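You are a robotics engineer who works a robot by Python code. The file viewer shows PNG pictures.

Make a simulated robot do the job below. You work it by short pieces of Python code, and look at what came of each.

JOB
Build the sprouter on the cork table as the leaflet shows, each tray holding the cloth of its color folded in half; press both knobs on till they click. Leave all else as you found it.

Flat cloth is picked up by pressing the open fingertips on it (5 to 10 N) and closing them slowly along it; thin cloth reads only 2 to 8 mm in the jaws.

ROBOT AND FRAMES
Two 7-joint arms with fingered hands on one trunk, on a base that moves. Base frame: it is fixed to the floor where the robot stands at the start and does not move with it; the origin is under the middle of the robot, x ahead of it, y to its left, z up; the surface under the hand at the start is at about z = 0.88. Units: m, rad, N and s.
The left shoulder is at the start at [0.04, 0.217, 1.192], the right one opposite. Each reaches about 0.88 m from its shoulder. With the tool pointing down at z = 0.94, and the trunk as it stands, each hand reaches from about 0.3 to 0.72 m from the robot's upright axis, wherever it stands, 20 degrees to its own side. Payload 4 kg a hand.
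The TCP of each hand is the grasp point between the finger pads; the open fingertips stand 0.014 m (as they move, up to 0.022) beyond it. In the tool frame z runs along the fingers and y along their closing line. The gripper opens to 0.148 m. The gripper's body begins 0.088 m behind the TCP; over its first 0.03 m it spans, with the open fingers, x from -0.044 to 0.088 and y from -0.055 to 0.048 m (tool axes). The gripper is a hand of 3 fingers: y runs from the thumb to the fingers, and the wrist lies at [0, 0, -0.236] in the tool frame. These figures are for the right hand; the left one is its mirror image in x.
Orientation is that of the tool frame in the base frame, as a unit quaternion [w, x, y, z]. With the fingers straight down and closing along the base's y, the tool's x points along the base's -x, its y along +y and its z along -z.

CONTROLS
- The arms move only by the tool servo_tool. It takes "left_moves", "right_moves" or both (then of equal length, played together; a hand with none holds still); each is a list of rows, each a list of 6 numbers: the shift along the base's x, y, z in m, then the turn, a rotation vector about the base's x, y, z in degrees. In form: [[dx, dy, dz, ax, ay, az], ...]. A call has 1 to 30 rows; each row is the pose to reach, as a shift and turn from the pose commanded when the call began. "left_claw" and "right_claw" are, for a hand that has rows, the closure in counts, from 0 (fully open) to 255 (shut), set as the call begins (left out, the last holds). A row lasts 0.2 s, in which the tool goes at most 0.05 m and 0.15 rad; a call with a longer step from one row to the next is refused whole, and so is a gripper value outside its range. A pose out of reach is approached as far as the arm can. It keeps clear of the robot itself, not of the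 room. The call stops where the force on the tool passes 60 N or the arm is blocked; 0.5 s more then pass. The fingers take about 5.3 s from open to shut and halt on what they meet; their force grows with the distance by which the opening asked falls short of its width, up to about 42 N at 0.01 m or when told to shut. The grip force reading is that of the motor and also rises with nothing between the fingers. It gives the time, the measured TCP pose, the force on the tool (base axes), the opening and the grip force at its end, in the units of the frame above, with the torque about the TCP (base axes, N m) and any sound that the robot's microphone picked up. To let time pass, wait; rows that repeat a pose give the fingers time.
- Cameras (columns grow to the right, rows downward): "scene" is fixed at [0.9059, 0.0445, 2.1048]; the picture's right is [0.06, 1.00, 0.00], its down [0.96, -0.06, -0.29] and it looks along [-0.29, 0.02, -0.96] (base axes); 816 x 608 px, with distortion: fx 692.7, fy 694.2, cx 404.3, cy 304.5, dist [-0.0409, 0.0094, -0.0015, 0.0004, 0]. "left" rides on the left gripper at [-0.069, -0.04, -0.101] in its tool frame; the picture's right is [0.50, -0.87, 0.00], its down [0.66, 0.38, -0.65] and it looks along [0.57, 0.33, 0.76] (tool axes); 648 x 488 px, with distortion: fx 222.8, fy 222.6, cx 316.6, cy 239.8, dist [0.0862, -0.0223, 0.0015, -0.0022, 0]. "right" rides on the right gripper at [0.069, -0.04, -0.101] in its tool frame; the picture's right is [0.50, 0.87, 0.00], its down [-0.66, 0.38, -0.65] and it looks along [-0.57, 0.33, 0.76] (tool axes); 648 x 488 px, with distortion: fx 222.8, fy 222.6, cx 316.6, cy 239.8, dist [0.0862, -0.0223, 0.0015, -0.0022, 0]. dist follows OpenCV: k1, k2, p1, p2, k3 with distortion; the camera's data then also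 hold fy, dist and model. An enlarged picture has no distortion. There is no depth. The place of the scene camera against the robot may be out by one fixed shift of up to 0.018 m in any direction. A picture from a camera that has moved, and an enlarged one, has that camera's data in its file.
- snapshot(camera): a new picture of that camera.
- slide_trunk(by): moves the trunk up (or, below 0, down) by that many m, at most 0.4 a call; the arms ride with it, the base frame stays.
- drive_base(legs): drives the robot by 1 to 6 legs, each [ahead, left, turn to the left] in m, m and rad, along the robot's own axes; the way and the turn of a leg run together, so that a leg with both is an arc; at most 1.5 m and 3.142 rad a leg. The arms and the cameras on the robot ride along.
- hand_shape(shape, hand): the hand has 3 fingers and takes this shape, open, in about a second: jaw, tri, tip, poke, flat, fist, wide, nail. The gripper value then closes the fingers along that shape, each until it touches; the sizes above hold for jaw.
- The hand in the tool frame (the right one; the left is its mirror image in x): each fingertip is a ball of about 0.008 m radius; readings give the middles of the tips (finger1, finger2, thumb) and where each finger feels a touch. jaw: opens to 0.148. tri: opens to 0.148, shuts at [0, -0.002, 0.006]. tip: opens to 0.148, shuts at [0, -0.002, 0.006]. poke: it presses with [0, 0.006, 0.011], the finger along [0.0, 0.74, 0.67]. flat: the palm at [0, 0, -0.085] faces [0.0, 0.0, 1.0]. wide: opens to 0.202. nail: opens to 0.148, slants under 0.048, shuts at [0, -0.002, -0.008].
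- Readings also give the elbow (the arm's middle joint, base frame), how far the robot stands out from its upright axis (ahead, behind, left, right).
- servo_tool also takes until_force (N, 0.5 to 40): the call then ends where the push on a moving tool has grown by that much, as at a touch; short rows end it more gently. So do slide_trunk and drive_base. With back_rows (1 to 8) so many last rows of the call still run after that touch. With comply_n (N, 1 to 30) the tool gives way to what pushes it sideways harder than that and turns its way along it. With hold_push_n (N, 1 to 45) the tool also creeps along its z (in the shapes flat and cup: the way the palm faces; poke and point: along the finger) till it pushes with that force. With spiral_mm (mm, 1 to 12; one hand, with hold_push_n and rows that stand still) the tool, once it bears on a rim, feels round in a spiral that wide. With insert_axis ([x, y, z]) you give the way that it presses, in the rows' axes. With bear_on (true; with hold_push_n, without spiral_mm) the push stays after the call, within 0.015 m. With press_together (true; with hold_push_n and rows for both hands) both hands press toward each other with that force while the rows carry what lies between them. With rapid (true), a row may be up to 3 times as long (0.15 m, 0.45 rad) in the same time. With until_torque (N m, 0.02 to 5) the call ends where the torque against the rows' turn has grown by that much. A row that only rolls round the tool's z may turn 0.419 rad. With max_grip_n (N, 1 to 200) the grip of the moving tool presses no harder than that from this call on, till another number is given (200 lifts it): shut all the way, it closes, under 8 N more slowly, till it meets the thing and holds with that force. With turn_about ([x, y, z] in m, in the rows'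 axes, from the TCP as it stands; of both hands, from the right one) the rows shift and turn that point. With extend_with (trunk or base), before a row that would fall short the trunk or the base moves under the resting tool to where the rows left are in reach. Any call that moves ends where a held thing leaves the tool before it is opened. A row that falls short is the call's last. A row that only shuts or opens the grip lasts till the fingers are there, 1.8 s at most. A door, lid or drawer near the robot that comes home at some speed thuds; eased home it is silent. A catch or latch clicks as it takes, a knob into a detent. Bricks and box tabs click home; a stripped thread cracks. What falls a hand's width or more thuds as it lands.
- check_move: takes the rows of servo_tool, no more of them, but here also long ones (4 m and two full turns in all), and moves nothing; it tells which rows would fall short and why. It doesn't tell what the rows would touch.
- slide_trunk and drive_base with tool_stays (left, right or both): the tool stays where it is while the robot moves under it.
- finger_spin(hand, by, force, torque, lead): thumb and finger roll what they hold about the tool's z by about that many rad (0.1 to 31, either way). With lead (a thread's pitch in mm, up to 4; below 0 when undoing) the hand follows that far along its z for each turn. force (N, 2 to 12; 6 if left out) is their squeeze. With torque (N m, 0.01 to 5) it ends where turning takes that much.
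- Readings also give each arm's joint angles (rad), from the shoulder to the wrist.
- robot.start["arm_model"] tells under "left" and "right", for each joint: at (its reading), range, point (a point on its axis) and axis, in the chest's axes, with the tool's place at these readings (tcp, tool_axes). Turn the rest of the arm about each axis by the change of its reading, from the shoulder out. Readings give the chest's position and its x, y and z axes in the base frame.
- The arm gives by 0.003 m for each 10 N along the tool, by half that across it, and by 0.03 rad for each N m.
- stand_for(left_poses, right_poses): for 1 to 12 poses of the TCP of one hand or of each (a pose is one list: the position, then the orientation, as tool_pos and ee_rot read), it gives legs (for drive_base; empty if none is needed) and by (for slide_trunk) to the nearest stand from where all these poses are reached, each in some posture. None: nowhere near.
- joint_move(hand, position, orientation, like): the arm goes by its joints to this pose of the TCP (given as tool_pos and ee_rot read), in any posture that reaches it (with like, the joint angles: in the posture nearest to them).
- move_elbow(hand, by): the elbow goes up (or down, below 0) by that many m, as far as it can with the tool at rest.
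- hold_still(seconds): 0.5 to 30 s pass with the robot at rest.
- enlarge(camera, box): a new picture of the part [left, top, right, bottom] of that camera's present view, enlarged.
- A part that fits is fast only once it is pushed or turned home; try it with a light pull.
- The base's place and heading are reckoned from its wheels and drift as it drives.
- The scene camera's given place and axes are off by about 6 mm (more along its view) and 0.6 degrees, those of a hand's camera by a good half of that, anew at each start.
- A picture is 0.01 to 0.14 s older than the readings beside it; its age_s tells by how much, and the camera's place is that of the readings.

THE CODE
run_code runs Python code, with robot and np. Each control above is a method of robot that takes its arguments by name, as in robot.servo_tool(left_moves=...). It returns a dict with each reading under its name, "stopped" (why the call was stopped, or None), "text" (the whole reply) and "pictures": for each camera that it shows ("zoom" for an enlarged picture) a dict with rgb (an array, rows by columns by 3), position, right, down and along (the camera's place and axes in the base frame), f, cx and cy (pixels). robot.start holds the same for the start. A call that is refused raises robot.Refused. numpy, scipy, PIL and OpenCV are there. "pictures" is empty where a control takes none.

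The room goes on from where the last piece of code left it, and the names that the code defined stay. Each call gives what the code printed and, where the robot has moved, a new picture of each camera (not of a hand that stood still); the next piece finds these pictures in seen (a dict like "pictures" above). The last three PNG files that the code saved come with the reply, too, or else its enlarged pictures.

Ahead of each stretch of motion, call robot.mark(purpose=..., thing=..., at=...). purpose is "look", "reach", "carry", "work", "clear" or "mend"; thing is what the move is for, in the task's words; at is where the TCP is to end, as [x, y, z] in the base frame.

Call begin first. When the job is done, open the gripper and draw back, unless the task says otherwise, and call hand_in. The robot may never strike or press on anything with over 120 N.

Request:
begin()

```text
The code runs in /workdir/runs/start0.
t: 0.0
left_tool_pos: [0.2575, 0.1796, 1.2396]
left_ee_rot: [0.001, 0.0, 1.0, 0.001]
left_force: [0.0, 0.0, 0.0]
left_moment: [0.0, 0.0, 0.0]
left_gripper_width: 0.1479
left_finger_force: 0.0
left_shape: jaw
left_fingertips: [[-0.0706, 0.0409, 0.0062], [0.071, 0.0407, 0.0063], [0.0005, -0.0822, 0.0061]]
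left_joint angles: [-0.49, 2.384, 1.379, 2.187, -1.269, 1.972, -0.848]
left_elbow: [0.179, 0.446, 1.441]
right_tool_pos: [0.4429, -0.092, 1.1413]
right_ee_rot: [-0.001, 0.001, 1.0, 0.0]
right_force: [0.0, 0.0, 0.0]
right_moment: [0.0, 0.0, 0.0]
right_gripper_width: 0.1479
right_finger_force: 0.1
right_shape: jaw
right_fingertips: [[0.0709, 0.0411, 0.0062], [-0.0705, 0.0409, 0.0062], [-0.0001, -0.0822, 0.0057]]
right_joint angles: [1.943, 0.463, -1.473, 1.777, -1.951, 2.18, 2.175]
right_elbow: [0.356, -0.353, 1.318]
trunk travel left (down, up): [-0.362, 0.143]
robot x, y, heading: [0.0003, -0.0014, -0.005]
stands out: [0.53, 0.28, 0.52, 0.41]
chest position: [0.0044, 0.0005, 1.1907]
chest axes: [[1.0, 0.0, -0.0037], [0.0, 1.0, -0.0005], [0.0037, 0.0005, 1.0]]
at 0 s; pictures: scene, right, left
```

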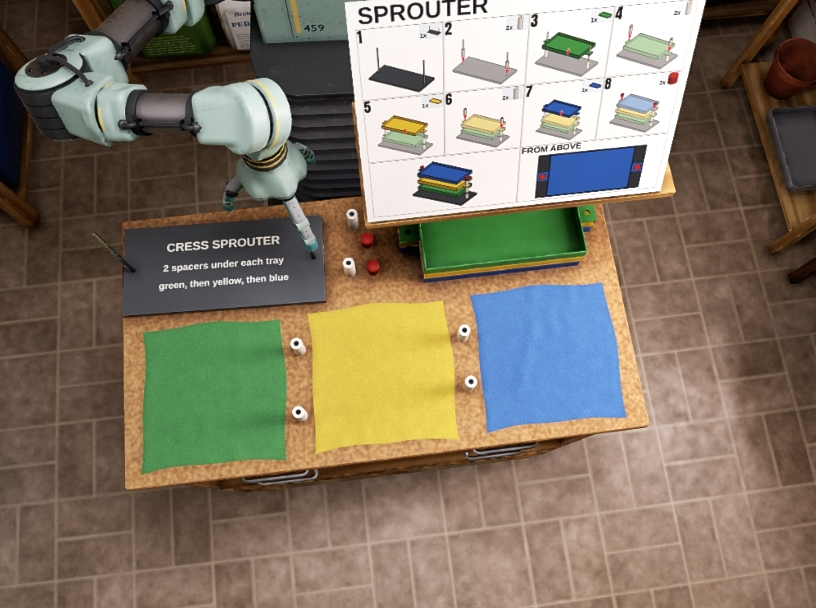

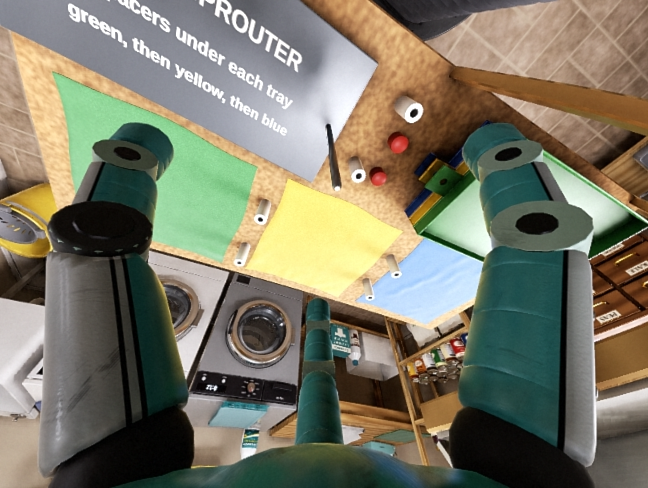

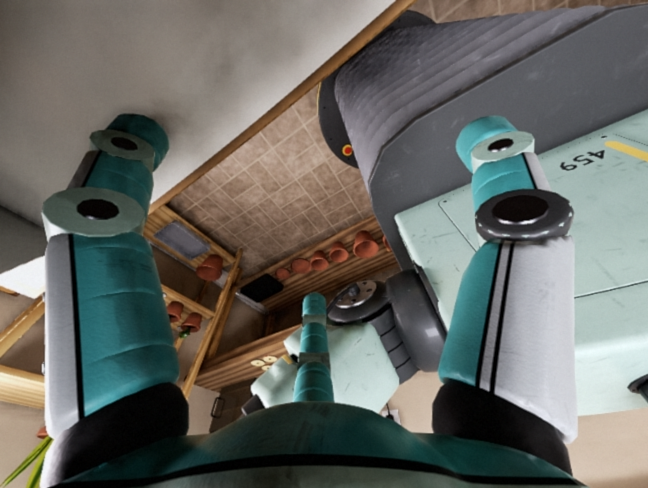

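```python
from PIL import Image
import cv2, json
def save(p,name):
    Image.fromarray(p['rgb']).save(name)
print(robot.start.keys())
print(robot.start['text'] if 'text' in robot.start else '')
r=robot.enlarge(camera='scene',box=[340,0,700,230]); save(r['pictures']['zoom'],'a.png')
print({k:v for k,v in r['pictures']['zoom'].items() if k!='rgb'}, r['pictures']['zoom']['rgb'].shape)
r=robot.enlarge(camera='scene',box=[340,0,530,120]); save(r['pictures']['zoom'],'b.png')
r=robot.enlarge(camera='scene',box=[510,0,700,120]); save(r['pictures']['zoom'],'c.png')
```

```text
dict_keys(['stopped', 'text', 't', 'left_tool_pos', 'left_ee_rot', 'left_force', 'left_moment', 'left_gripper_width', 'left_finger_force', 'left_shape', 'left_fingertips', 'left_joint angles', 'left_elbow', 'right_tool_pos', 'right_ee_rot', 'right_force', 'right_moment', 'right_gripper_width', 'right_finger_force', 'right_shape', 'right_fingertips', 'right_joint angles', 'right_elbow', 'trunk travel left (down, up)', 'robot x, y, heading', 'stands out', 'chest position', 'chest axes', 'pictures', 'arm_model'])
t: 0.0
left_tool_pos: [0.2575, 0.1796, 1.2396]
left_ee_rot: [0.001, 0.0, 1.0, 0.001]
left_force: [0.0, 0.0, 0.0]
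left_moment: [0.0, 0.0, 0.0]
left_gripper_width: 0.1479
left_finger_force: 0.0
left_shape: jaw
left_fingertips: [[-0.0706, 0.0409, 0.0062], [0.071, 0.0407, 0.0063], [0.0005, -0.0822, 0.0061]]
left_joint angles: [-0.49, 2.384, 1.379, 2.187, -1.269, 1.972, -0.848]
left_elbow: [0.179, 0.446, 1.441]
right_tool_pos: [0.4429, -0.092, 1.1413]
right_ee_rot: [-0.001, 0.001, 1.0, 0.0]
right_force: [0.0, 0.0, 0.0]
right_moment: [0.0, 0.0, 0.0]
right_gripper_width: 0.1479
right_finger_force: 0.1
right_shape: jaw
right_fingertips: [[0.0709, 0.0411, 0.0062], [-0.0705, 0.0409, 0.0062], [-0.0001, -0.0822, 0.0057]]
right_joint angles: [1.943, 0.463, -1.473, 1.777, -1.951, 2.18, 2.175]
right_elbow: [0.356, -0.353, 1.318]
trunk travel left (down, up): [-0.362, 0.143]
robot x, y, heading: [0.0003, -0.0014, -0.005]
stands out: [0.53, 0.28, 0.52, 0.41]
chest position: [0.0044, 0.0005, 1.1907]
chest axes: [[1.0, 0.0, -0.0037], [0.0, 1.0, -0.0005], [0.0037, 0.0005, 1.0]]
{'position': array([0.9059, 0.0445, 2.1048]), 'right': array([0.0575, 0.9983, 0.    ]), 'down': array([ 0.9553, -0.055 , -0.2906]), 'along': array([-0.2902,  0.0167, -0.9568]), 'f': 1552.1, 'cx': 145.1, 'cy': 700.0, 'age_s': 0.064} (606, 816, 3)
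at 0 s; pictures: a.png, b.png, c.png
```

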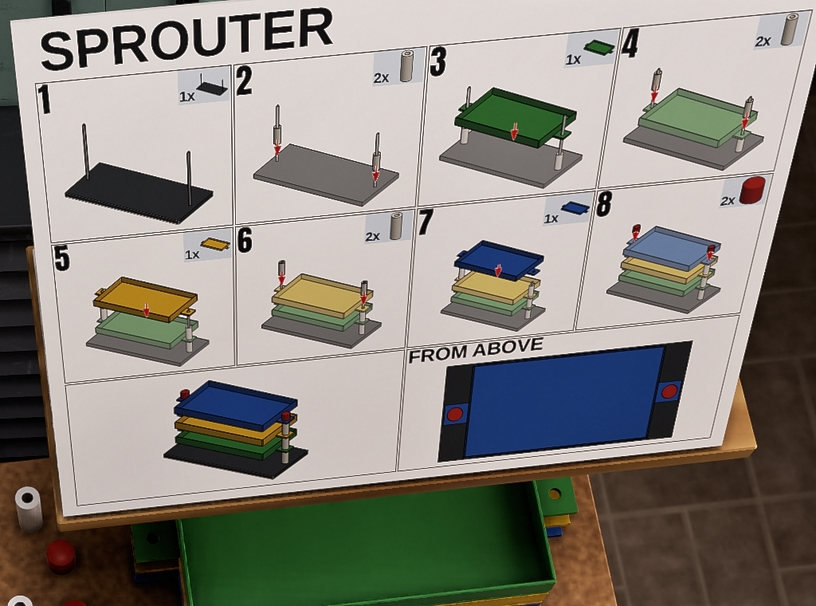

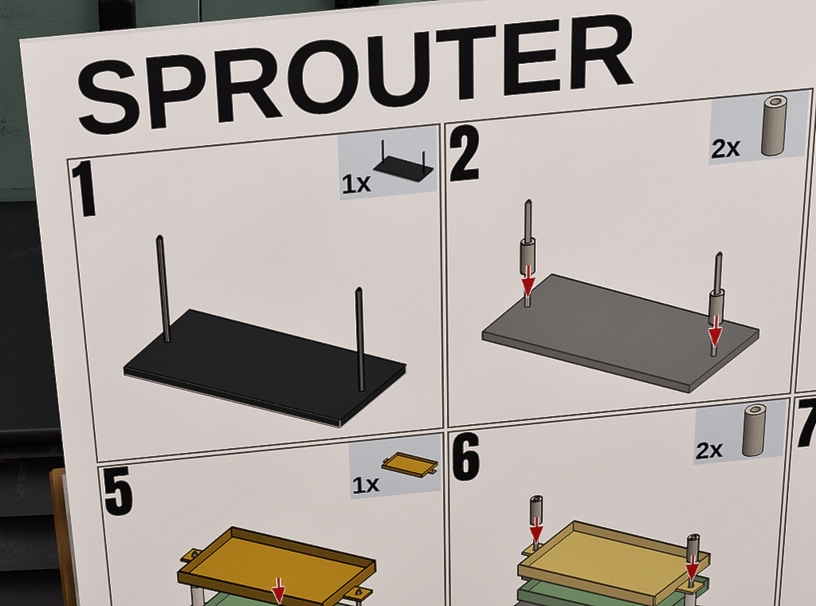

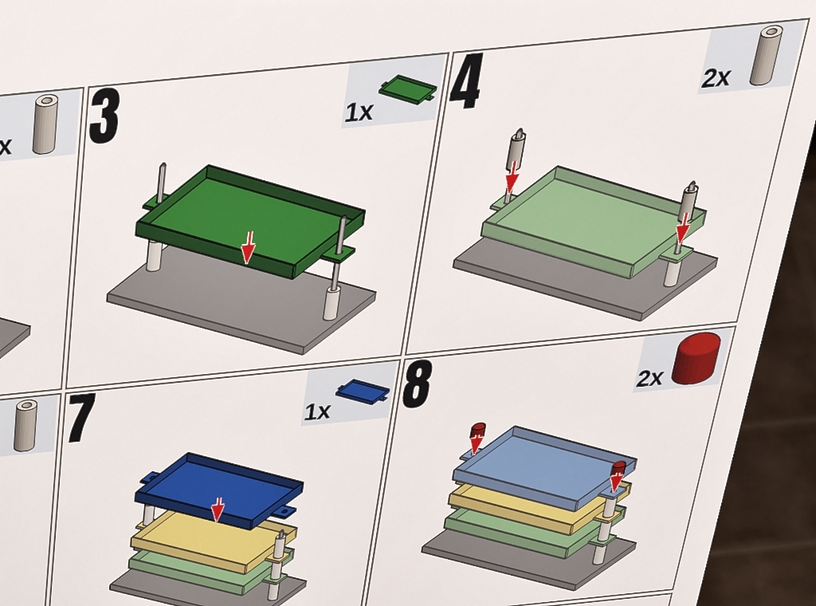

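```python
Z={}
def zoom(name,cam,box,fn=None):
    r=robot.enlarge(camera=cam,box=box); p=r['pictures']['zoom']; Z[name]=p; save(p,fn or name+'.png'); return p
zoom('s_base','scene',[80,170,350,330])
zoom('s_parts','scene',[290,170,440,290])
zoom('s_tray','scene',[380,150,620,300])
```

```text
at 0 s; pictures: s_base.png, s_parts.png, s_tray.png
```

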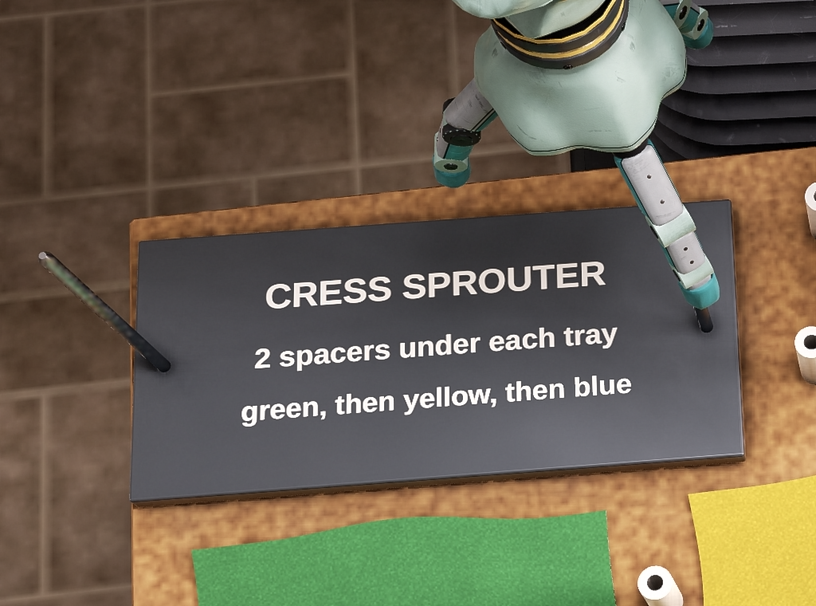

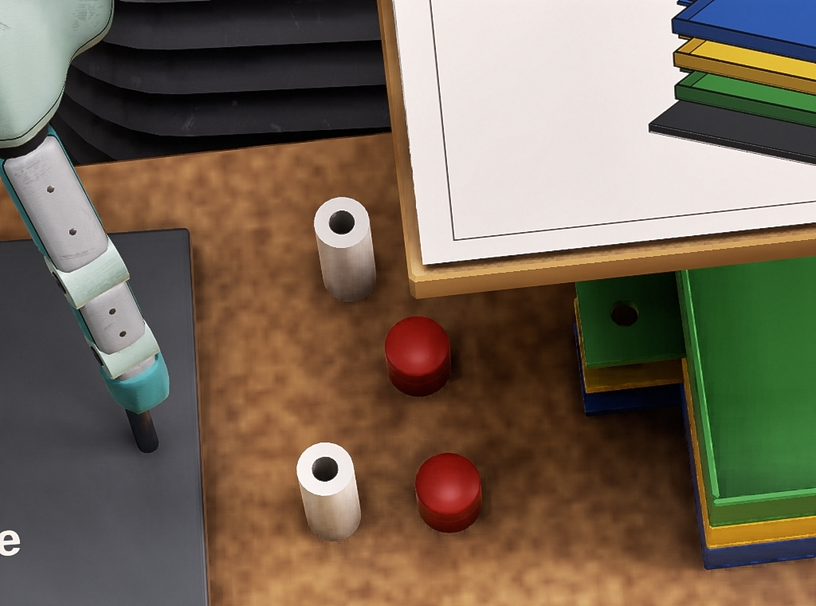

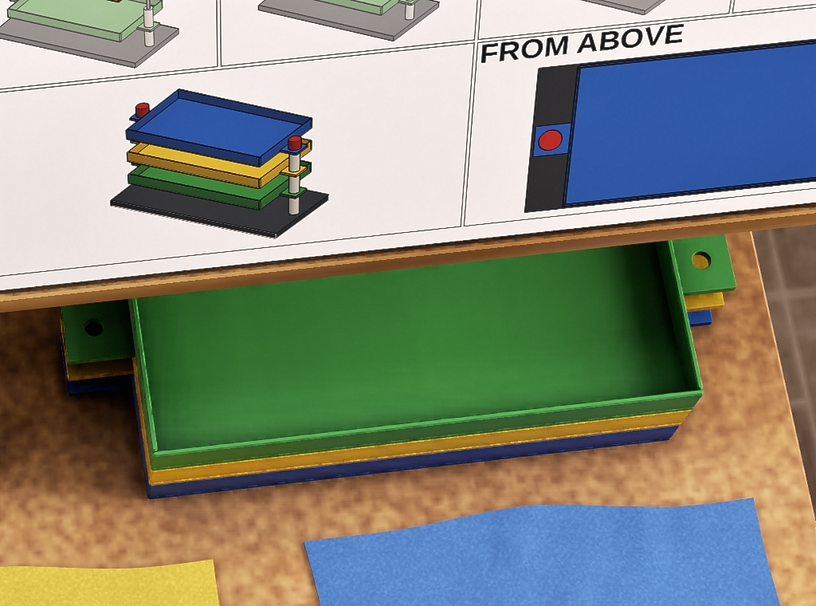

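```python
zoom('r_parts','right',[290,60,490,220])
zoom('r_tray','right',[380,60,648,300])
zoom('r_far','right',[200,150,460,330])
```

```text
at 0 s; pictures: r_parts.png, r_tray.png, r_far.png
```

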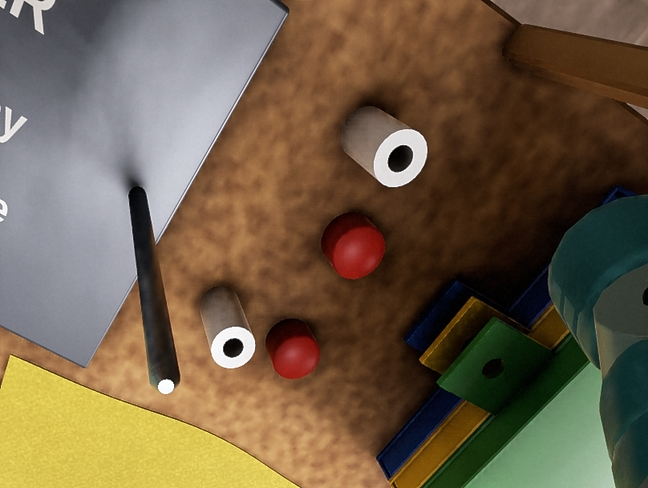

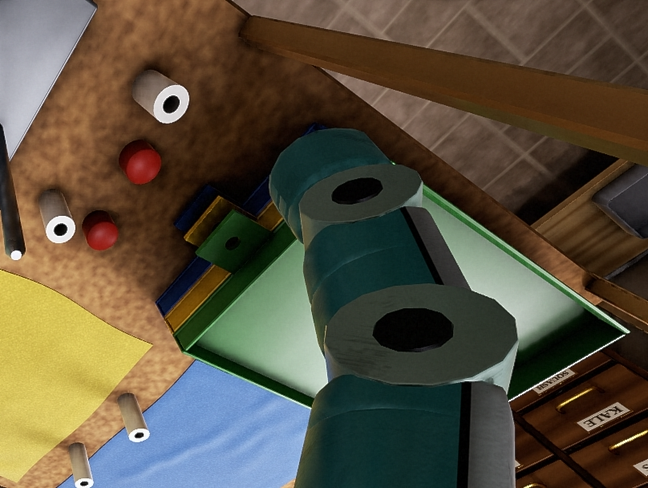

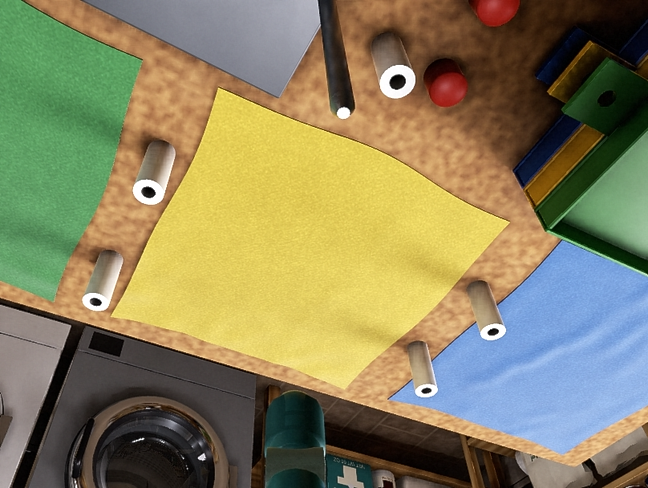

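```python
for k,p in robot.start['pictures'].items():
    print(k,{a:b for a,b in p.items() if a!='rgb'})
print(robot.start['arm_model'])
for k,p in Z.items(): print(k,{a:b for a,b in p.items() if a!='rgb'})
```

```text
scene {'position': array([0.9059, 0.0445, 2.1048]), 'right': array([0.0575, 0.9983, 0.    ]), 'down': array([ 0.9553, -0.055 , -0.2906]), 'along': array([-0.2902,  0.0167, -0.9568]), 'f': 692.7, 'cx': 404.3, 'cy': 304.5, 'fy': 694.2, 'dist': array([-0.0409,  0.0094, -0.0015,  0.0004,  0.    ]), 'model': 'radial', 'age_s': 0.064}
right {'position': array([ 0.3744, -0.1312,  1.2417]), 'right': array([-0.4977,  0.8674,  0.0021]), 'down': array([0.6579, 0.376 , 0.6526]), 'along': array([ 0.5653,  0.3262, -0.7577]), 'f': 222.8, 'cx': 316.6, 'cy': 239.8, 'fy': 222.6, 'dist': array([ 0.0862, -0.0223,  0.0015, -0.0022,  0.    ]), 'model': 'radial', 'age_s': 0.031}
left {'position': array([0.3264, 0.1393, 1.3402]), 'right': array([-0.5011, -0.8654, -0.0017]), 'down': array([-0.6558,  0.3785,  0.6532]), 'along': array([-0.5646,  0.3285, -0.7572]), 'f': 222.8, 'cx': 316.6, 'cy': 239.8, 'fy': 222.6, 'dist': array([ 0.0862, -0.0223,  0.0015, -0.0022,  0.    ]), 'model': 'radial', 'age_s': 0.026}
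{'left': {'at': [-0.48974, 2.38377, 1.37916, 2.18707, -1.2692, 1.9717, -0.84771], 'range': [[-1.15192, 2.96706], [-0.40143, 2.56563], [-2.56563, 2.56563], [0.03491, 2.51327], [-2.86234, 2.86234], [-2.86234, 2.86234], [-3.00197, 3.00197]], 'point': [[0.0356, 0.1459, 0.001], [0.0356, 0.216, 0.0011], [0.0727, 0.2913, 0.0715], [0.174, 0.4455, 0.251], [0.2084, 0.3629, 0.2793], [0.2459, 0.178, 0.2874], [0.2464, 0.1781, 0.2324]], 'axis': [[0.0, -1.0, -0.0005], [0.8842, 0.0002, -0.4671], [-0.3393, -0.6871, -0.6425], [0.8068, 0.1386, -0.5743], [-0.1985, 0.9792, -0.0426], [0.5682, 0.6481, 0.507], [-0.0099, -0.0018, 1.0]], 'slides': [False, False, False, False, False, False, False], 'tcp': [0.2482, 0.1784, 0.0517], 'tool_axes': [[-1.0, 0.0004, -0.0099], [0.0004, 1.0, 0.0018], [0.0099, 0.0018, -1.0]]}, 'right': {'at': [1.94308, 0.46234, -1.47271, 1.7764, -1.95145, 2.18044, 2.17381], 'range': [[-1.15192, 2.96706], [-0.40143, 2.56563], [-2.56563, 2.56563], [0.03491, 2.51327], [-2.86234, 2.86234], [-2.86234, 2.86234], [-3.00197, 3.00197]], 'point': [[0.0356, -0.147, 0.0009], [0.0356, -0.2171, 0.0009], [0.1268, -0.266, 0.0369], [0.3509, -0.3533, 0.1285], [0.3954, -0.2754, 0.1559], [0.433, -0.0935, 0.1903], [0.4334, -0.0934, 0.1353]], 'axis': [[0.0, -1.0, -0.0005], [0.3673, 0.0004, -0.9301], [0.8325, -0.4462, 0.3285], [-0.4061, -0.088, 0.9096], [0.199, 0.963, 0.182], [-0.4869, 0.7149, -0.5019], [0.006, 0.0017, -1.0]], 'slides': [False, False, False, False, False, False, False], 'tcp': [0.4344, -0.0931, -0.0454], 'tool_axes': [[-1.0, 0.0018, -0.006], [0.0017, 1.0, 0.0017], [0.006, 0.0017, -1.0]]}}
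s_base {'position': array([0.9059, 0.0445, 2.1048]), 'right': array([0.0575, 0.9983, 0.    ]), 'down': array([ 0.9553, -0.055 , -0.2906]), 'along': array([-0.2902,  0.0167, -0.9568]), 'f': 2068.7, 'cx': 978.2, 'cy': 466.0, 'age_s': 0.064}
s_parts {'position': array([0.9059, 0.0445, 2.1048]), 'right': array([0.0575, 0.9983, 0.    ]), 'down': array([ 0.9553, -0.055 , -0.2906]), 'along': array([-0.2902,  0.0167, -0.9568]), 'f': 3496.9, 'cx': 607.0, 'cy': 678.6, 'age_s': 0.064}
s_tray {'position': array([0.9059, 0.0445, 2.1048]), 'right': array([0.0575, 0.9983, 0.    ]), 'down': array([ 0.9553, -0.055 , -0.2906]), 'along': array([-0.2902,  0.0167, -0.9568]), 'f': 2344.6, 'cx': 82.3, 'cy': 572.1, 'age_s': 0.064}
r_parts {'position': array([ 0.3744, -0.1312,  1.2417]), 'right': array([-0.4977,  0.8674,  0.0021]), 'down': array([0.6579, 0.376 , 0.6526]), 'along': array([ 0.5653,  0.3262, -0.7577]), 'f': 707.6, 'cx': 100.5, 'cy': 548.6, 'age_s': 0.031}
r_tray {'position': array([ 0.3744, -0.1312,  1.2417]), 'right': array([-0.4977,  0.8674,  0.0021]), 'down': array([0.6579, 0.376 , 0.6526]), 'along': array([ 0.5653,  0.3262, -0.7577]), 'f': 468.3, 'cx': -27.2, 'cy': 362.5, 'age_s': 0.031}
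r_far {'position': array([ 0.3744, -0.1312,  1.2417]), 'right': array([-0.4977,  0.8674,  0.0021]), 'down': array([0.6579, 0.376 , 0.6526]), 'along': array([ 0.5653,  0.3262, -0.7577]), 'f': 569.4, 'cx': 290.9, 'cy': 243.6, 'age_s': 0.031}
at 0 s; pictures: none, as the robot has not moved
```

```python
from scipy.spatial.transform import Rotation as Rot
np.set_printoptions(precision=4,suppress=True,linewidth=150)
def ray(p,u,v):
    if 'dist' in p and p['dist'] is not None:
        K=np.array([[p['f'],0,p['cx']],[0,p.get('fy',p['f']),p['cy']],[0,0,1.]])
        xy=cv2.undistortPointsIter(np.array([[[u,v]]],float),K,np.array(p['dist'],float),None,None,(cv2.TERM_CRITERIA_COUNT|cv2.TERM_CRITERIA_EPS,100,1e-9))[0,0]
    else:
        xy=np.array([(u-p['cx'])/p['f'],(v-p['cy'])/p['f']])
    d=xy[0]*np.array(p['right'])+xy[1]*np.array(p['down'])+np.array(p['along'])
    return np.array(p['position'],float),d/np.linalg.norm(d)
def onz(p,u,v,z):
    o,d=ray(p,u,v); return o+d*(z-o[2])/d[2]
def proj(p,P):
    P=np.atleast_2d(P)-np.array(p['position'])
    c=np.stack([P@np.array(p['right']),P@np.array(p['down']),P@np.array(p['along'])],1)
    x=c[:,0]/c[:,2]; y=c[:,1]/c[:,2]
    if 'dist' in p and p['dist'] is not None:
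        k1,k2,p1,p2,k3=p['dist']; r2=x*x+y*y; k=1+k1*r2+k2*r2*r2+k3*r2**3
        x,y=x*k+2*p1*x*y+p2*(r2+2*x*x), y*k+p1*(r2+2*y*y)+2*p2*x*y
    return np.stack([p['cx']+p['f']*x,p['cy']+p.get('fy',p['f'])*y],1).squeeze()
def tri(*obs):
    A=np.zeros((3,3));b=np.zeros(3);R=[]
    for p,u,v in obs:
        o,d=ray(p,u,v); M=np.eye(3)-np.outer(d,d);A+=M;b+=M@o;R.append((o,M))
    X=np.linalg.solve(A,b)
    return X,[round(float(np.linalg.norm(M@(X-o))),4) for o,M in R]
S0=robot.start['pictures']['scene'];R0=robot.start['pictures']['right'];L0=robot.start['pictures']['left']
sp,rp,rf,rt,st,sb=Z['s_parts'],Z['r_parts'],Z['r_far'],Z['r_tray'],Z['s_tray'],Z['s_base']
print('spA',tri((sp,342,222),(rp,400,158)))
print('spB',tri((sp,325,468),(rp,233,347)))
print('knA',tri((sp,417,347),(rp,354,250)))
print('knB',tri((sp,449,483),(rp,294,354)))
print('rodL base',tri((sp,147,444),(rp,136,189)))
print('ear hole',tri((sp,624,314),(rp,493,368)))
print('plate corner near',tri((sp,188,229),(rp,288,9)))
print('plate corner far',tri((sb,744,454),(rp,86,366)))
print('tray corner',tri((st,154,453),(rt,186,352)))
print('yellow c1',tri((sb,689,494),(rf,218,88)))
print('yellow c2',tri((st,213,560),(rf,510,222)))
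print('yellow c3',tri((S0,458,438),(rf,346,389)))
print('yellow c4',tri((S0,317,452),(rf,112,316)))
print('spC',tri((S0,296,344),(rf,149,191)))
print('spD',tri((S0,298,412),(rf,96,301)))
print('spE',tri((S0,465,330),(rf,492,331)))
print('spF',tri((S0,471,382),(rf,426,390)))
```

```text
spA (array([ 0.3777, -0.0151,  0.9613]), [0.0076, 0.0076])
spB (array([ 0.4671, -0.0221,  0.951 ]), [0.0096, 0.0096])
knA (array([0.4128, 0.0088, 0.9259]), [0.0077, 0.0077])
knB (array([0.4642, 0.019 , 0.921 ]), [0.0085, 0.0085])
rodL base (array([ 0.441 , -0.087 ,  0.9135]), [0.0107, 0.0107])
ear hole (array([0.4169, 0.0824, 0.9569]), [0.0071, 0.0071])
plate corner near (array([ 0.3629, -0.0714,  0.9295]), [0.0089, 0.0089])
plate corner far (array([ 0.5236, -0.0656,  0.9107]), [0.0108, 0.0108])
tray corner (array([0.4932, 0.1105, 0.9714]), [0.0089, 0.0089])
yellow c1 (array([ 0.5437, -0.1003,  0.8963]), [0.0112, 0.0112])
yellow c2 (array([0.5314, 0.1422, 0.9011]), [0.0088, 0.0088])
yellow c3 (array([0.7788, 0.1538, 0.8966]), [0.0112, 0.0112])
yellow c4 (array([ 0.7924, -0.0892,  0.894 ]), [0.0106, 0.0106])
spC (array([ 0.6103, -0.1148,  0.939 ]), [0.0119, 0.0119])
spD (array([ 0.7287, -0.1131,  0.9389]), [0.0117, 0.0117])
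spE (array([0.6001, 0.173 , 0.9447]), [0.0082, 0.0082])
spF (array([0.6907, 0.1777, 0.943 ]), [0.0099, 0.0099])
at 0 s; pictures: none, as the robot has not moved
```

```python
zoom('l_all','left',[0,0,648,488])
zoom('r_all','right',[324,0,648,244])
zoom('s_board','scene',[330,0,816,360])
```

```text
at 0 s; pictures: l_all.png, r_all.png, s_board.png
```

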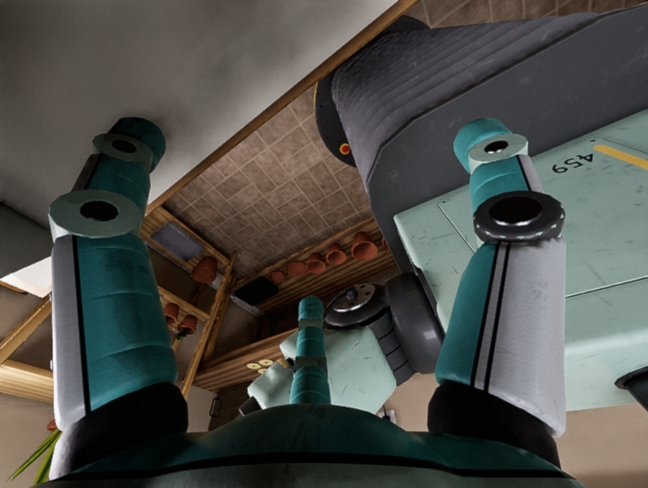

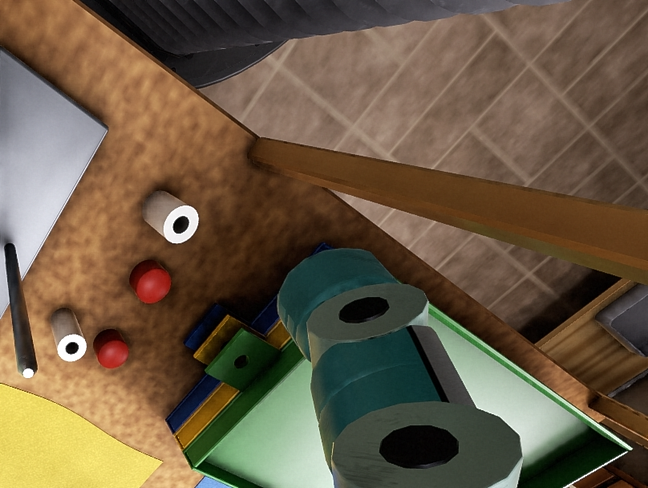

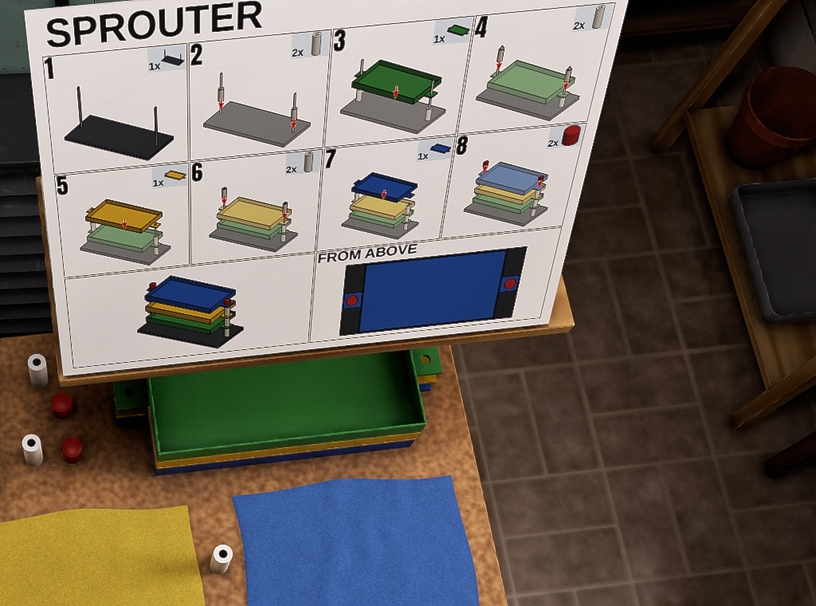

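```python
la,ra,sbd=Z['l_all'],Z['r_all'],Z['s_board']
for uv in [(414,0),(318,78),(148,210),(398,0),(314,70),(148,204),(0,277),(50,256),(0,222),(50,293),(0,288)]:
    o,d=ray(la,*uv); print(uv,d, 'dx/dz',d[0]/d[2],'dy/dz',d[1]/d[2])
for nm,uv in dict(shelf_bl=(37,178),shelf_fl=(62,382),shelf_fr=(574,323),shelf_r=(562,277),lf_bl=(64,374),lf_br=(549,323),lf_tl=(26,10),lf_r=(628,0)).items():
    print(nm,[onz(sbd,*uv,z) for z in (1.1,1.2,1.3,1.4)])
print('post1 base',onz(ra,255,150,0.88),'post2 base',onz(ra,592,403,0.88))
for uv in [(648,210),(648,280),(648,245),(648,425)]:
    o,d=ray(ra,*uv); print(uv,d,o+d*(0.03-o[1])/d[1])
print('table edge',onz(ra,75,0,0.88),onz(ra,200,88,0.88),onz(ra,330,190,0.88),onz(ra,525,340,0.88))
for uv in [(123,223),(126,489),(649,426),(604,206)]: print('table',onz(S0,*uv,0.88))
```

```text
(414, 0) [-0.0675 -0.2925 -0.9539] dx/dz 0.07076538152064053 dy/dz 0.3065895368991095
(318, 78) [-0.0939  0.0364 -0.9949] dx/dz 0.09435888985809193 dy/dz -0.03659763900522032
(148, 210) [-0.0978  0.7235 -0.6834] dx/dz 0.14305817530736897 dy/dz -1.058619136155862
(398, 0) [-0.0451 -0.256  -0.9656] dx/dz 0.04673242078538371 dy/dz 0.2650996357401757
(314, 70) [-0.0672  0.0373 -0.997 ] dx/dz 0.06744101168035593 dy/dz -0.03744100577063457
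(148, 204) [-0.0838  0.7138 -0.6953] dx/dz 0.12056400528374672 dy/dz -1.0264954407694828
(0, 277) [ 0.0056  0.9216 -0.388 ] dx/dz -0.014446263219774816 dy/dz -2.3753708725138547
(50, 256) [-0.0259  0.8814 -0.4717] dx/dz 0.054843839468840916 dy/dz -1.8684612938842167
(0, 222) [ 0.098   0.8711 -0.4812] dx/dz -0.20370167579129653 dy/dz -1.8102394993734339
(50, 293) [-0.094   0.9121 -0.3989] dx/dz 0.235629644277068 dy/dz -2.2864234989372254
(0, 288) [-0.0128  0.9295 -0.3686] dx/dz 0.03467962908365848 dy/dz -2.5220646055858
shelf_bl [array([ 0.2461, -0.0048,  1.1   ]), array([0.3117, 0.0001, 1.2   ]), array([0.3774, 0.005 , 1.3   ]), array([0.4431, 0.01  , 1.4   ])]
shelf_fl [array([0.4697, 0.0111, 1.1   ]), array([0.5131, 0.0144, 1.2   ]), array([0.5565, 0.0177, 1.3   ]), array([0.5999, 0.021 , 1.4   ])]
shelf_fr [array([0.4365, 0.5074, 1.1   ]), array([0.4832, 0.4614, 1.2   ]), array([0.5299, 0.4153, 1.3   ]), array([0.5766, 0.3692, 1.4   ])]
shelf_r [array([0.3867, 0.5042, 1.1   ]), array([0.4383, 0.4585, 1.2   ]), array([0.49  , 0.4127, 1.3   ]), array([0.5417, 0.367 , 1.4   ])]
lf_bl [array([0.4615, 0.0133, 1.1   ]), array([0.5057, 0.0164, 1.2   ]), array([0.55  , 0.0195, 1.3   ]), array([0.5942, 0.0226, 1.4   ])]
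lf_br [array([0.4351, 0.4833, 1.1   ]), array([0.4819, 0.4397, 1.2   ]), array([0.5288, 0.396 , 1.3   ]), array([0.5756, 0.3523, 1.4   ])]
lf_tl [array([ 0.0416, -0.0091,  1.1   ]), array([ 0.1276, -0.0038,  1.2   ]), array([0.2136, 0.0015, 1.3   ]), array([0.2996, 0.0069, 1.4   ])]
lf_r [array([0.0655, 0.6295, 1.1   ]), array([0.1492, 0.5713, 1.2   ]), array([0.2328, 0.513 , 1.3   ]), array([0.3164, 0.4548, 1.4   ])]
post1 base [0.3167 0.036  0.88  ] post2 base [0.2915 0.4583 0.88  ]
(648, 210) [-0.2891  0.7334 -0.6152] [0.3109 0.03   1.1065]
(648, 280) [-0.2405  0.7823 -0.5747] [0.3248 0.03   1.1233]
(648, 245) [-0.2653  0.7582 -0.5957] [0.318  0.03   1.1151]
(648, 425) [-0.1292  0.8713 -0.4735] [0.3505 0.03   1.1541]
table edge [ 0.3203 -0.105   0.88  ] [ 0.3126 -0.0178  0.88  ] [0.3065 0.0981 0.88  ] [0.2926 0.3355 0.88  ]
table [ 0.3398 -0.4669  0.88  ]
table [ 0.8388 -0.4329  0.88  ]
table [0.7829 0.4842 0.88  ]
table [0.3581 0.4637 0.88  ]
at 0 s; pictures: none, as the robot has not moved
```

```python
zoom('s_front','scene',[110,400,400,560])
zoom('r_left','right',[0,130,200,400])
zoom('r_room','right',[120,220,520,488])
for uv in [(200,88),(240,74),(288,43)]:
    print('base rim',[onz(ra,*uv,z) for z in (0.1,0.2,0.3)])
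for uv in [(36,228),(0,238),(0,0),(0,607),(815,607),(400,607),(750,262),(790,285),(722,95)]:
    print(uv,onz(S0,*uv,0))
for uv in [(50,190),(30,255),(0,255),(50,250),(160,255),(230,272),(300,290),(0,100),(20,300)]:
    print('R',uv,onz(R0,*uv,0))
```

```text
base rim [array([0.1793, 0.2269, 0.1   ]), array([0.1964, 0.1955, 0.2   ]), array([0.2135, 0.1642, 0.3   ])]
base rim [array([0.1279, 0.2764, 0.1   ]), array([0.1495, 0.2407, 0.2   ]), array([0.1711, 0.205 , 0.3   ])]
base rim [array([0.0559, 0.3175, 0.1   ]), array([0.0838, 0.2782, 0.2   ]), array([0.1117, 0.2389, 0.3   ])]
(36, 228) [-0.0667 -1.1264  0.    ]
(0, 238) [-0.038  -1.2448  0.    ]
(0, 0) [-1.0044 -1.3624  0.    ]
(0, 607) [ 1.1031 -1.1249  0.    ]
(815, 607) [1.2365 1.2002 0.    ]
(400, 607) [1.1576 0.0177 0.    ]
(750, 262) [0.1888 1.2166 0.    ]
(790, 285) [0.2747 1.3323 0.    ]
(722, 95) [-0.4381  1.2468  0.    ]
R (50, 190) [ 1.7299 -1.119   0.    ]
R (30, 255) [ 2.4352 -1.3017  0.    ]
R (0, 255) [ 2.5329 -1.4762  0.    ]
R (50, 250) [ 2.3108 -1.1805  0.    ]
R (160, 255) [ 2.0111 -0.5396  0.    ]
R (230, 272) [ 1.9581 -0.0415  0.    ]
R (300, 290) [1.8963 0.572  0.    ]
R (0, 100) [ 1.2811 -1.2455  0.    ]
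R (20, 300) [ 3.1431 -1.4602  0.    ]
at 0 s; pictures: s_front.png, r_left.png, r_room.png
```

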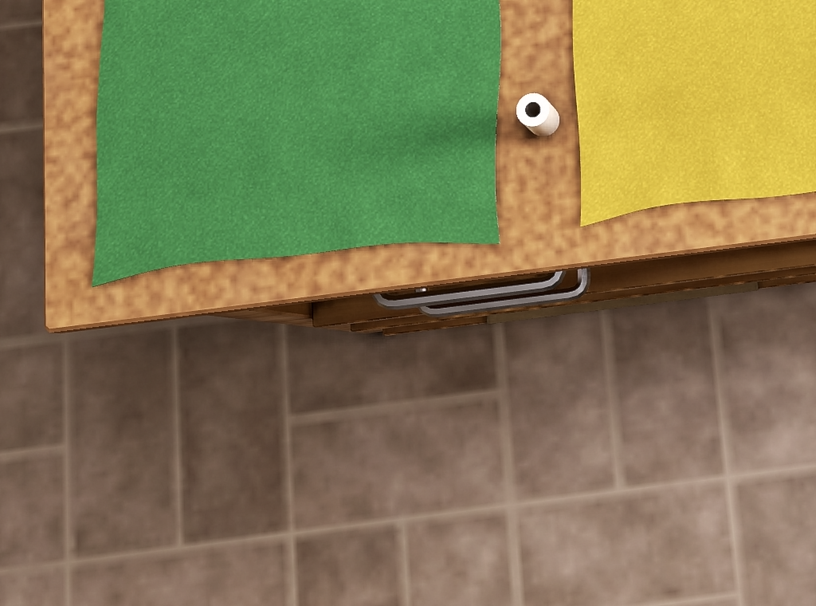

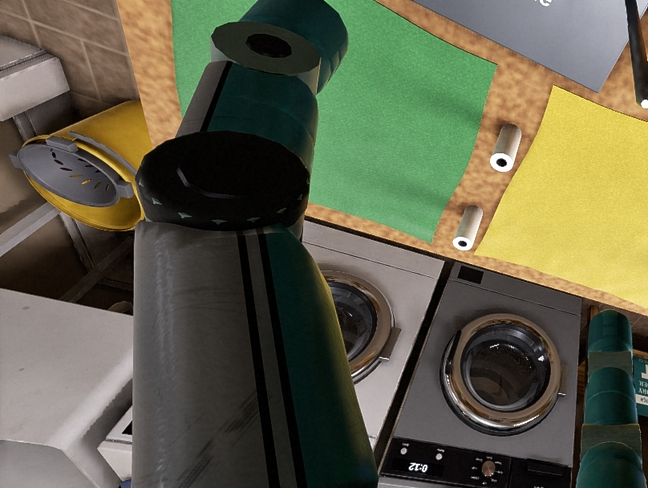

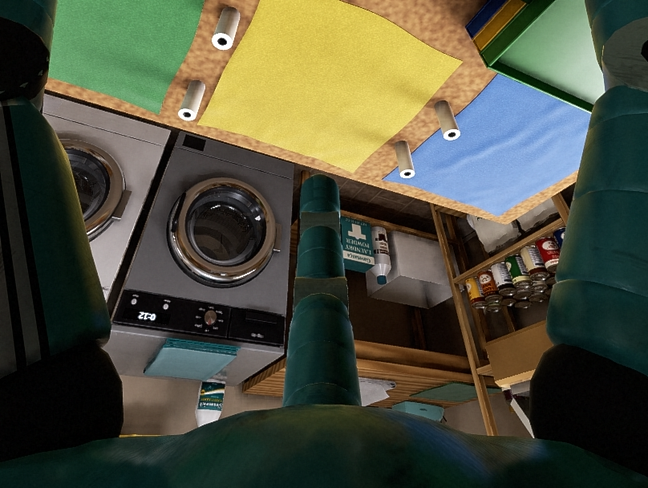

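```python
from scipy.optimize import least_squares
AM=robot.start['arm_model']
def fk(side,q,chest=None):
    m=AM[side]; R=np.eye(3); t=np.zeros(3); pts=[];axs=[]
    for i in range(7):
        p=np.array(m['point'][i]);a=np.array(m['axis'][i]);a=a/np.linalg.norm(a)
        pts.append(R@p+t);axs.append(R@a)
        Ri=Rot.from_rotvec(a*(q[i]-m['at'][i])).as_matrix()
        t=R@(p-Ri@p)+t; R=R@Ri
    tcp=R@np.array(m['tcp'])+t; Rt=R@np.array(m['tool_axes']).T
    return tcp,Rt,np.array(pts),np.array(axs)
for side in ('left','right'):
    m=AM[side];q=np.array(m['at'])
    for e in (0.035,0.2,0.4,0.6,0.8,1.0,1.5,2.0,2.5):
        q[3]=e; tcp,Rt,pts,_=fk(side,q); print(side,e,np.linalg.norm(pts[5]-pts[1]).round(4),end='; ')
    print()
    print(fk(side,np.zeros(7)))
# joint calibration: scene + right cam
obs=[((sp,342,222),(rp,400,158),None),((sp,325,468),(rp,233,347),None),((sp,624,314),(rp,493,368),None),
((sp,188,229),(rp,288,9),None),((sb,744,454),(rp,86,366),None),((st,154,453),(rt,186,352),None),
((sb,689,494),(rf,218,88),0),((st,213,560),(rf,510,222),0),((Z['s_front'],582,227),(rf,112,316),0),((Z['s_front'],499,244),(rf,54,301),0),((sb,606,511),(rf,143,60),0),
((Z['s_front'],533,109),(rf,96,301),None),((sb,654,582),(rf,149,191),None),((sbd,223,553),(rf,492,331),None),((S0,458,438),(rf,346,389),0),((S0,626,416),(rf,562,453),0)]
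def adj(p,x):
    q=dict(p); R=Rot.from_rotvec(x[3:6]).as_matrix()
    q['position']=np.array(p['position'])+x[:3]
    for k in ('right','down','along'): q[k]=R@np.array(p[k])
    return q
def res(x):
    r=[x[:3]/0.012,x[3:6]/0.008,x[6:9]/0.002,x[9:12]/0.004,[(x[12]-0.882)/0.004]]
    for i,(a,b,z) in enumerate(obs):
        P=x[13+3*i:16+3*i]
        r.append((proj(adj(a[0],x[:6]),P)-a[1:])/a[0]['f']/0.0006)
        r.append((proj(adj(b[0],x[6:12]),P)-b[1:])/b[0]['f']/0.002)
        if z is not None: r.append([(P[2]-x[12])/0.001])
    return np.concatenate(r)
x0=np.r_[np.zeros(12),0.882,np.concatenate([tri(a,b)[0] for a,b,z in obs])]
s=least_squares(res,x0,loss='soft_l1');print(s.x[:13],s.cost);print(s.x[13:].reshape(-1,3)); print(s.fun[13:].round(1))
xs0=s.x[:6];xr0=s.x[6:12]
```

```text
left 0.035 0.6439; left 0.2 0.6458; left 0.4 0.6423; left 0.6 0.6325; left 0.8 0.6165; left 1.0 0.5945; left 1.5 0.5149; left 2.0 0.4047; left 2.5 0.2727; 
(array([ 0.0389,  0.2162, -0.8776]), array([[ 0.0003,  1.    ,  0.0039],
       [ 1.    , -0.0003,  0.0004],
       [ 0.0004,  0.0039, -1.    ]]), array([[ 0.0356,  0.1459,  0.001 ],
       [ 0.0356,  0.216 ,  0.0011],
       [ 0.0359,  0.216 , -0.1085],
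       [ 0.067 ,  0.2161, -0.364 ],
       [ 0.0373,  0.2161, -0.453 ],
       [ 0.038 ,  0.2161, -0.6419],
       [ 0.0382,  0.2162, -0.6969]]), array([[ 0.    , -1.    , -0.0005],
       [ 1.    , -0.    ,  0.0037],
       [-0.0038, -0.0004,  1.    ],
       [-0.0001, -1.    , -0.0004],
       [-0.0038, -0.0004,  1.    ],
       [-0.0021, -0.8661,  0.4999],
       [-0.0039, -0.0004,  1.    ]]))
right 0.035 0.6439; right 0.2 0.6458; right 0.4 0.6423; right 0.6 0.6325; right 0.8 0.6165; right 1.0 0.5945; right 1.5 0.5148; right 2.0 0.4047; right 2.5 0.2727; 
(array([ 0.0389, -0.2165, -0.8778]), array([[ 0.    ,  1.    ,  0.0038],
       [ 1.    ,  0.0001,  0.0005],
       [ 0.0005,  0.0038, -1.    ]]), array([[ 0.0356, -0.147 ,  0.0009],
       [ 0.0356, -0.2171,  0.0009],
       [ 0.0361, -0.2171, -0.1087],
       [ 0.067 , -0.2169, -0.3642],
       [ 0.0373, -0.2169, -0.4532],
       [ 0.038 , -0.2167, -0.6421],
       [ 0.0382, -0.2167, -0.6971]]), array([[ 0.    , -1.    , -0.0005],
       [-1.    , -0.0001, -0.0038],
       [ 0.0038,  0.0005, -1.    ],
       [ 0.0001, -1.    , -0.0005],
       [ 0.0038,  0.0005, -1.    ],
       [ 0.002 , -0.8657, -0.5006],
       [ 0.0038,  0.0005, -1.    ]]))
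[ 0.0007  0.0191  0.0042  0.0037 -0.0007  0.0003 -0.     -0.0003 -0.0006 -0.003   0.0017 -0.0007  0.884 ] 5.805023645941355
[[ 0.3715  0.0014  0.9331]
 [ 0.4667 -0.008   0.9329]
 [ 0.4141  0.1025  0.9354]
 [ 0.355  -0.0586  0.8974]
 [ 0.5244 -0.054   0.8968]
 [ 0.4942  0.1295  0.9555]
 [ 0.5445 -0.0897  0.8843]
 [ 0.533   0.1613  0.8839]
 [ 0.7985 -0.0794  0.8841]
 [ 0.8058 -0.1313  0.8838]
 [ 0.5519 -0.1404  0.8838]
 [ 0.7304 -0.1025  0.9324]
 [ 0.6108 -0.1045  0.9322]
 [ 0.6033  0.1911  0.9323]
 [ 0.7848  0.1696  0.8845]
 [ 0.7645  0.4698  0.8841]]
[-0.2  0.2  0.2 -0.  -0.1  0.1  0.1  0.   0.1 -0.2 -0.2  0.  -0.4  0.3  0.3  0.  -0.2  0.1  0.2  0.   0.7 -1.1 -1.6  0.  -0.3  0.3  0.4 -0.2  0.2
  0.1 -0.3 -0.3  0.1 -0.1  0.1 -0.  -0.1 -0.   0.   0.1 -0.1 -0.2  0.2 -0.2  0.3 -0.3 -0.4  0.2 -0.3 -0.3  0.1  0.4  0.1  0.4 -0.1 -0.4 -0.1 -0.3
  0.4  0.7 -0.   0.5 -0.  -0.8 -0.7  0.4 -0.2  0.4  0.9 -0.2  0.1]
at 0 s; pictures: none, as the robot has not moved
```

```python
zoom('s_rodR','scene',[80,215,160,285])
zoom('r_rodL','right',[305,115,395,200])
zoom('s_ear','scene',[385,210,465,290])
```

```text
at 0 s; pictures: s_rodR.png, r_rodL.png, s_ear.png
```

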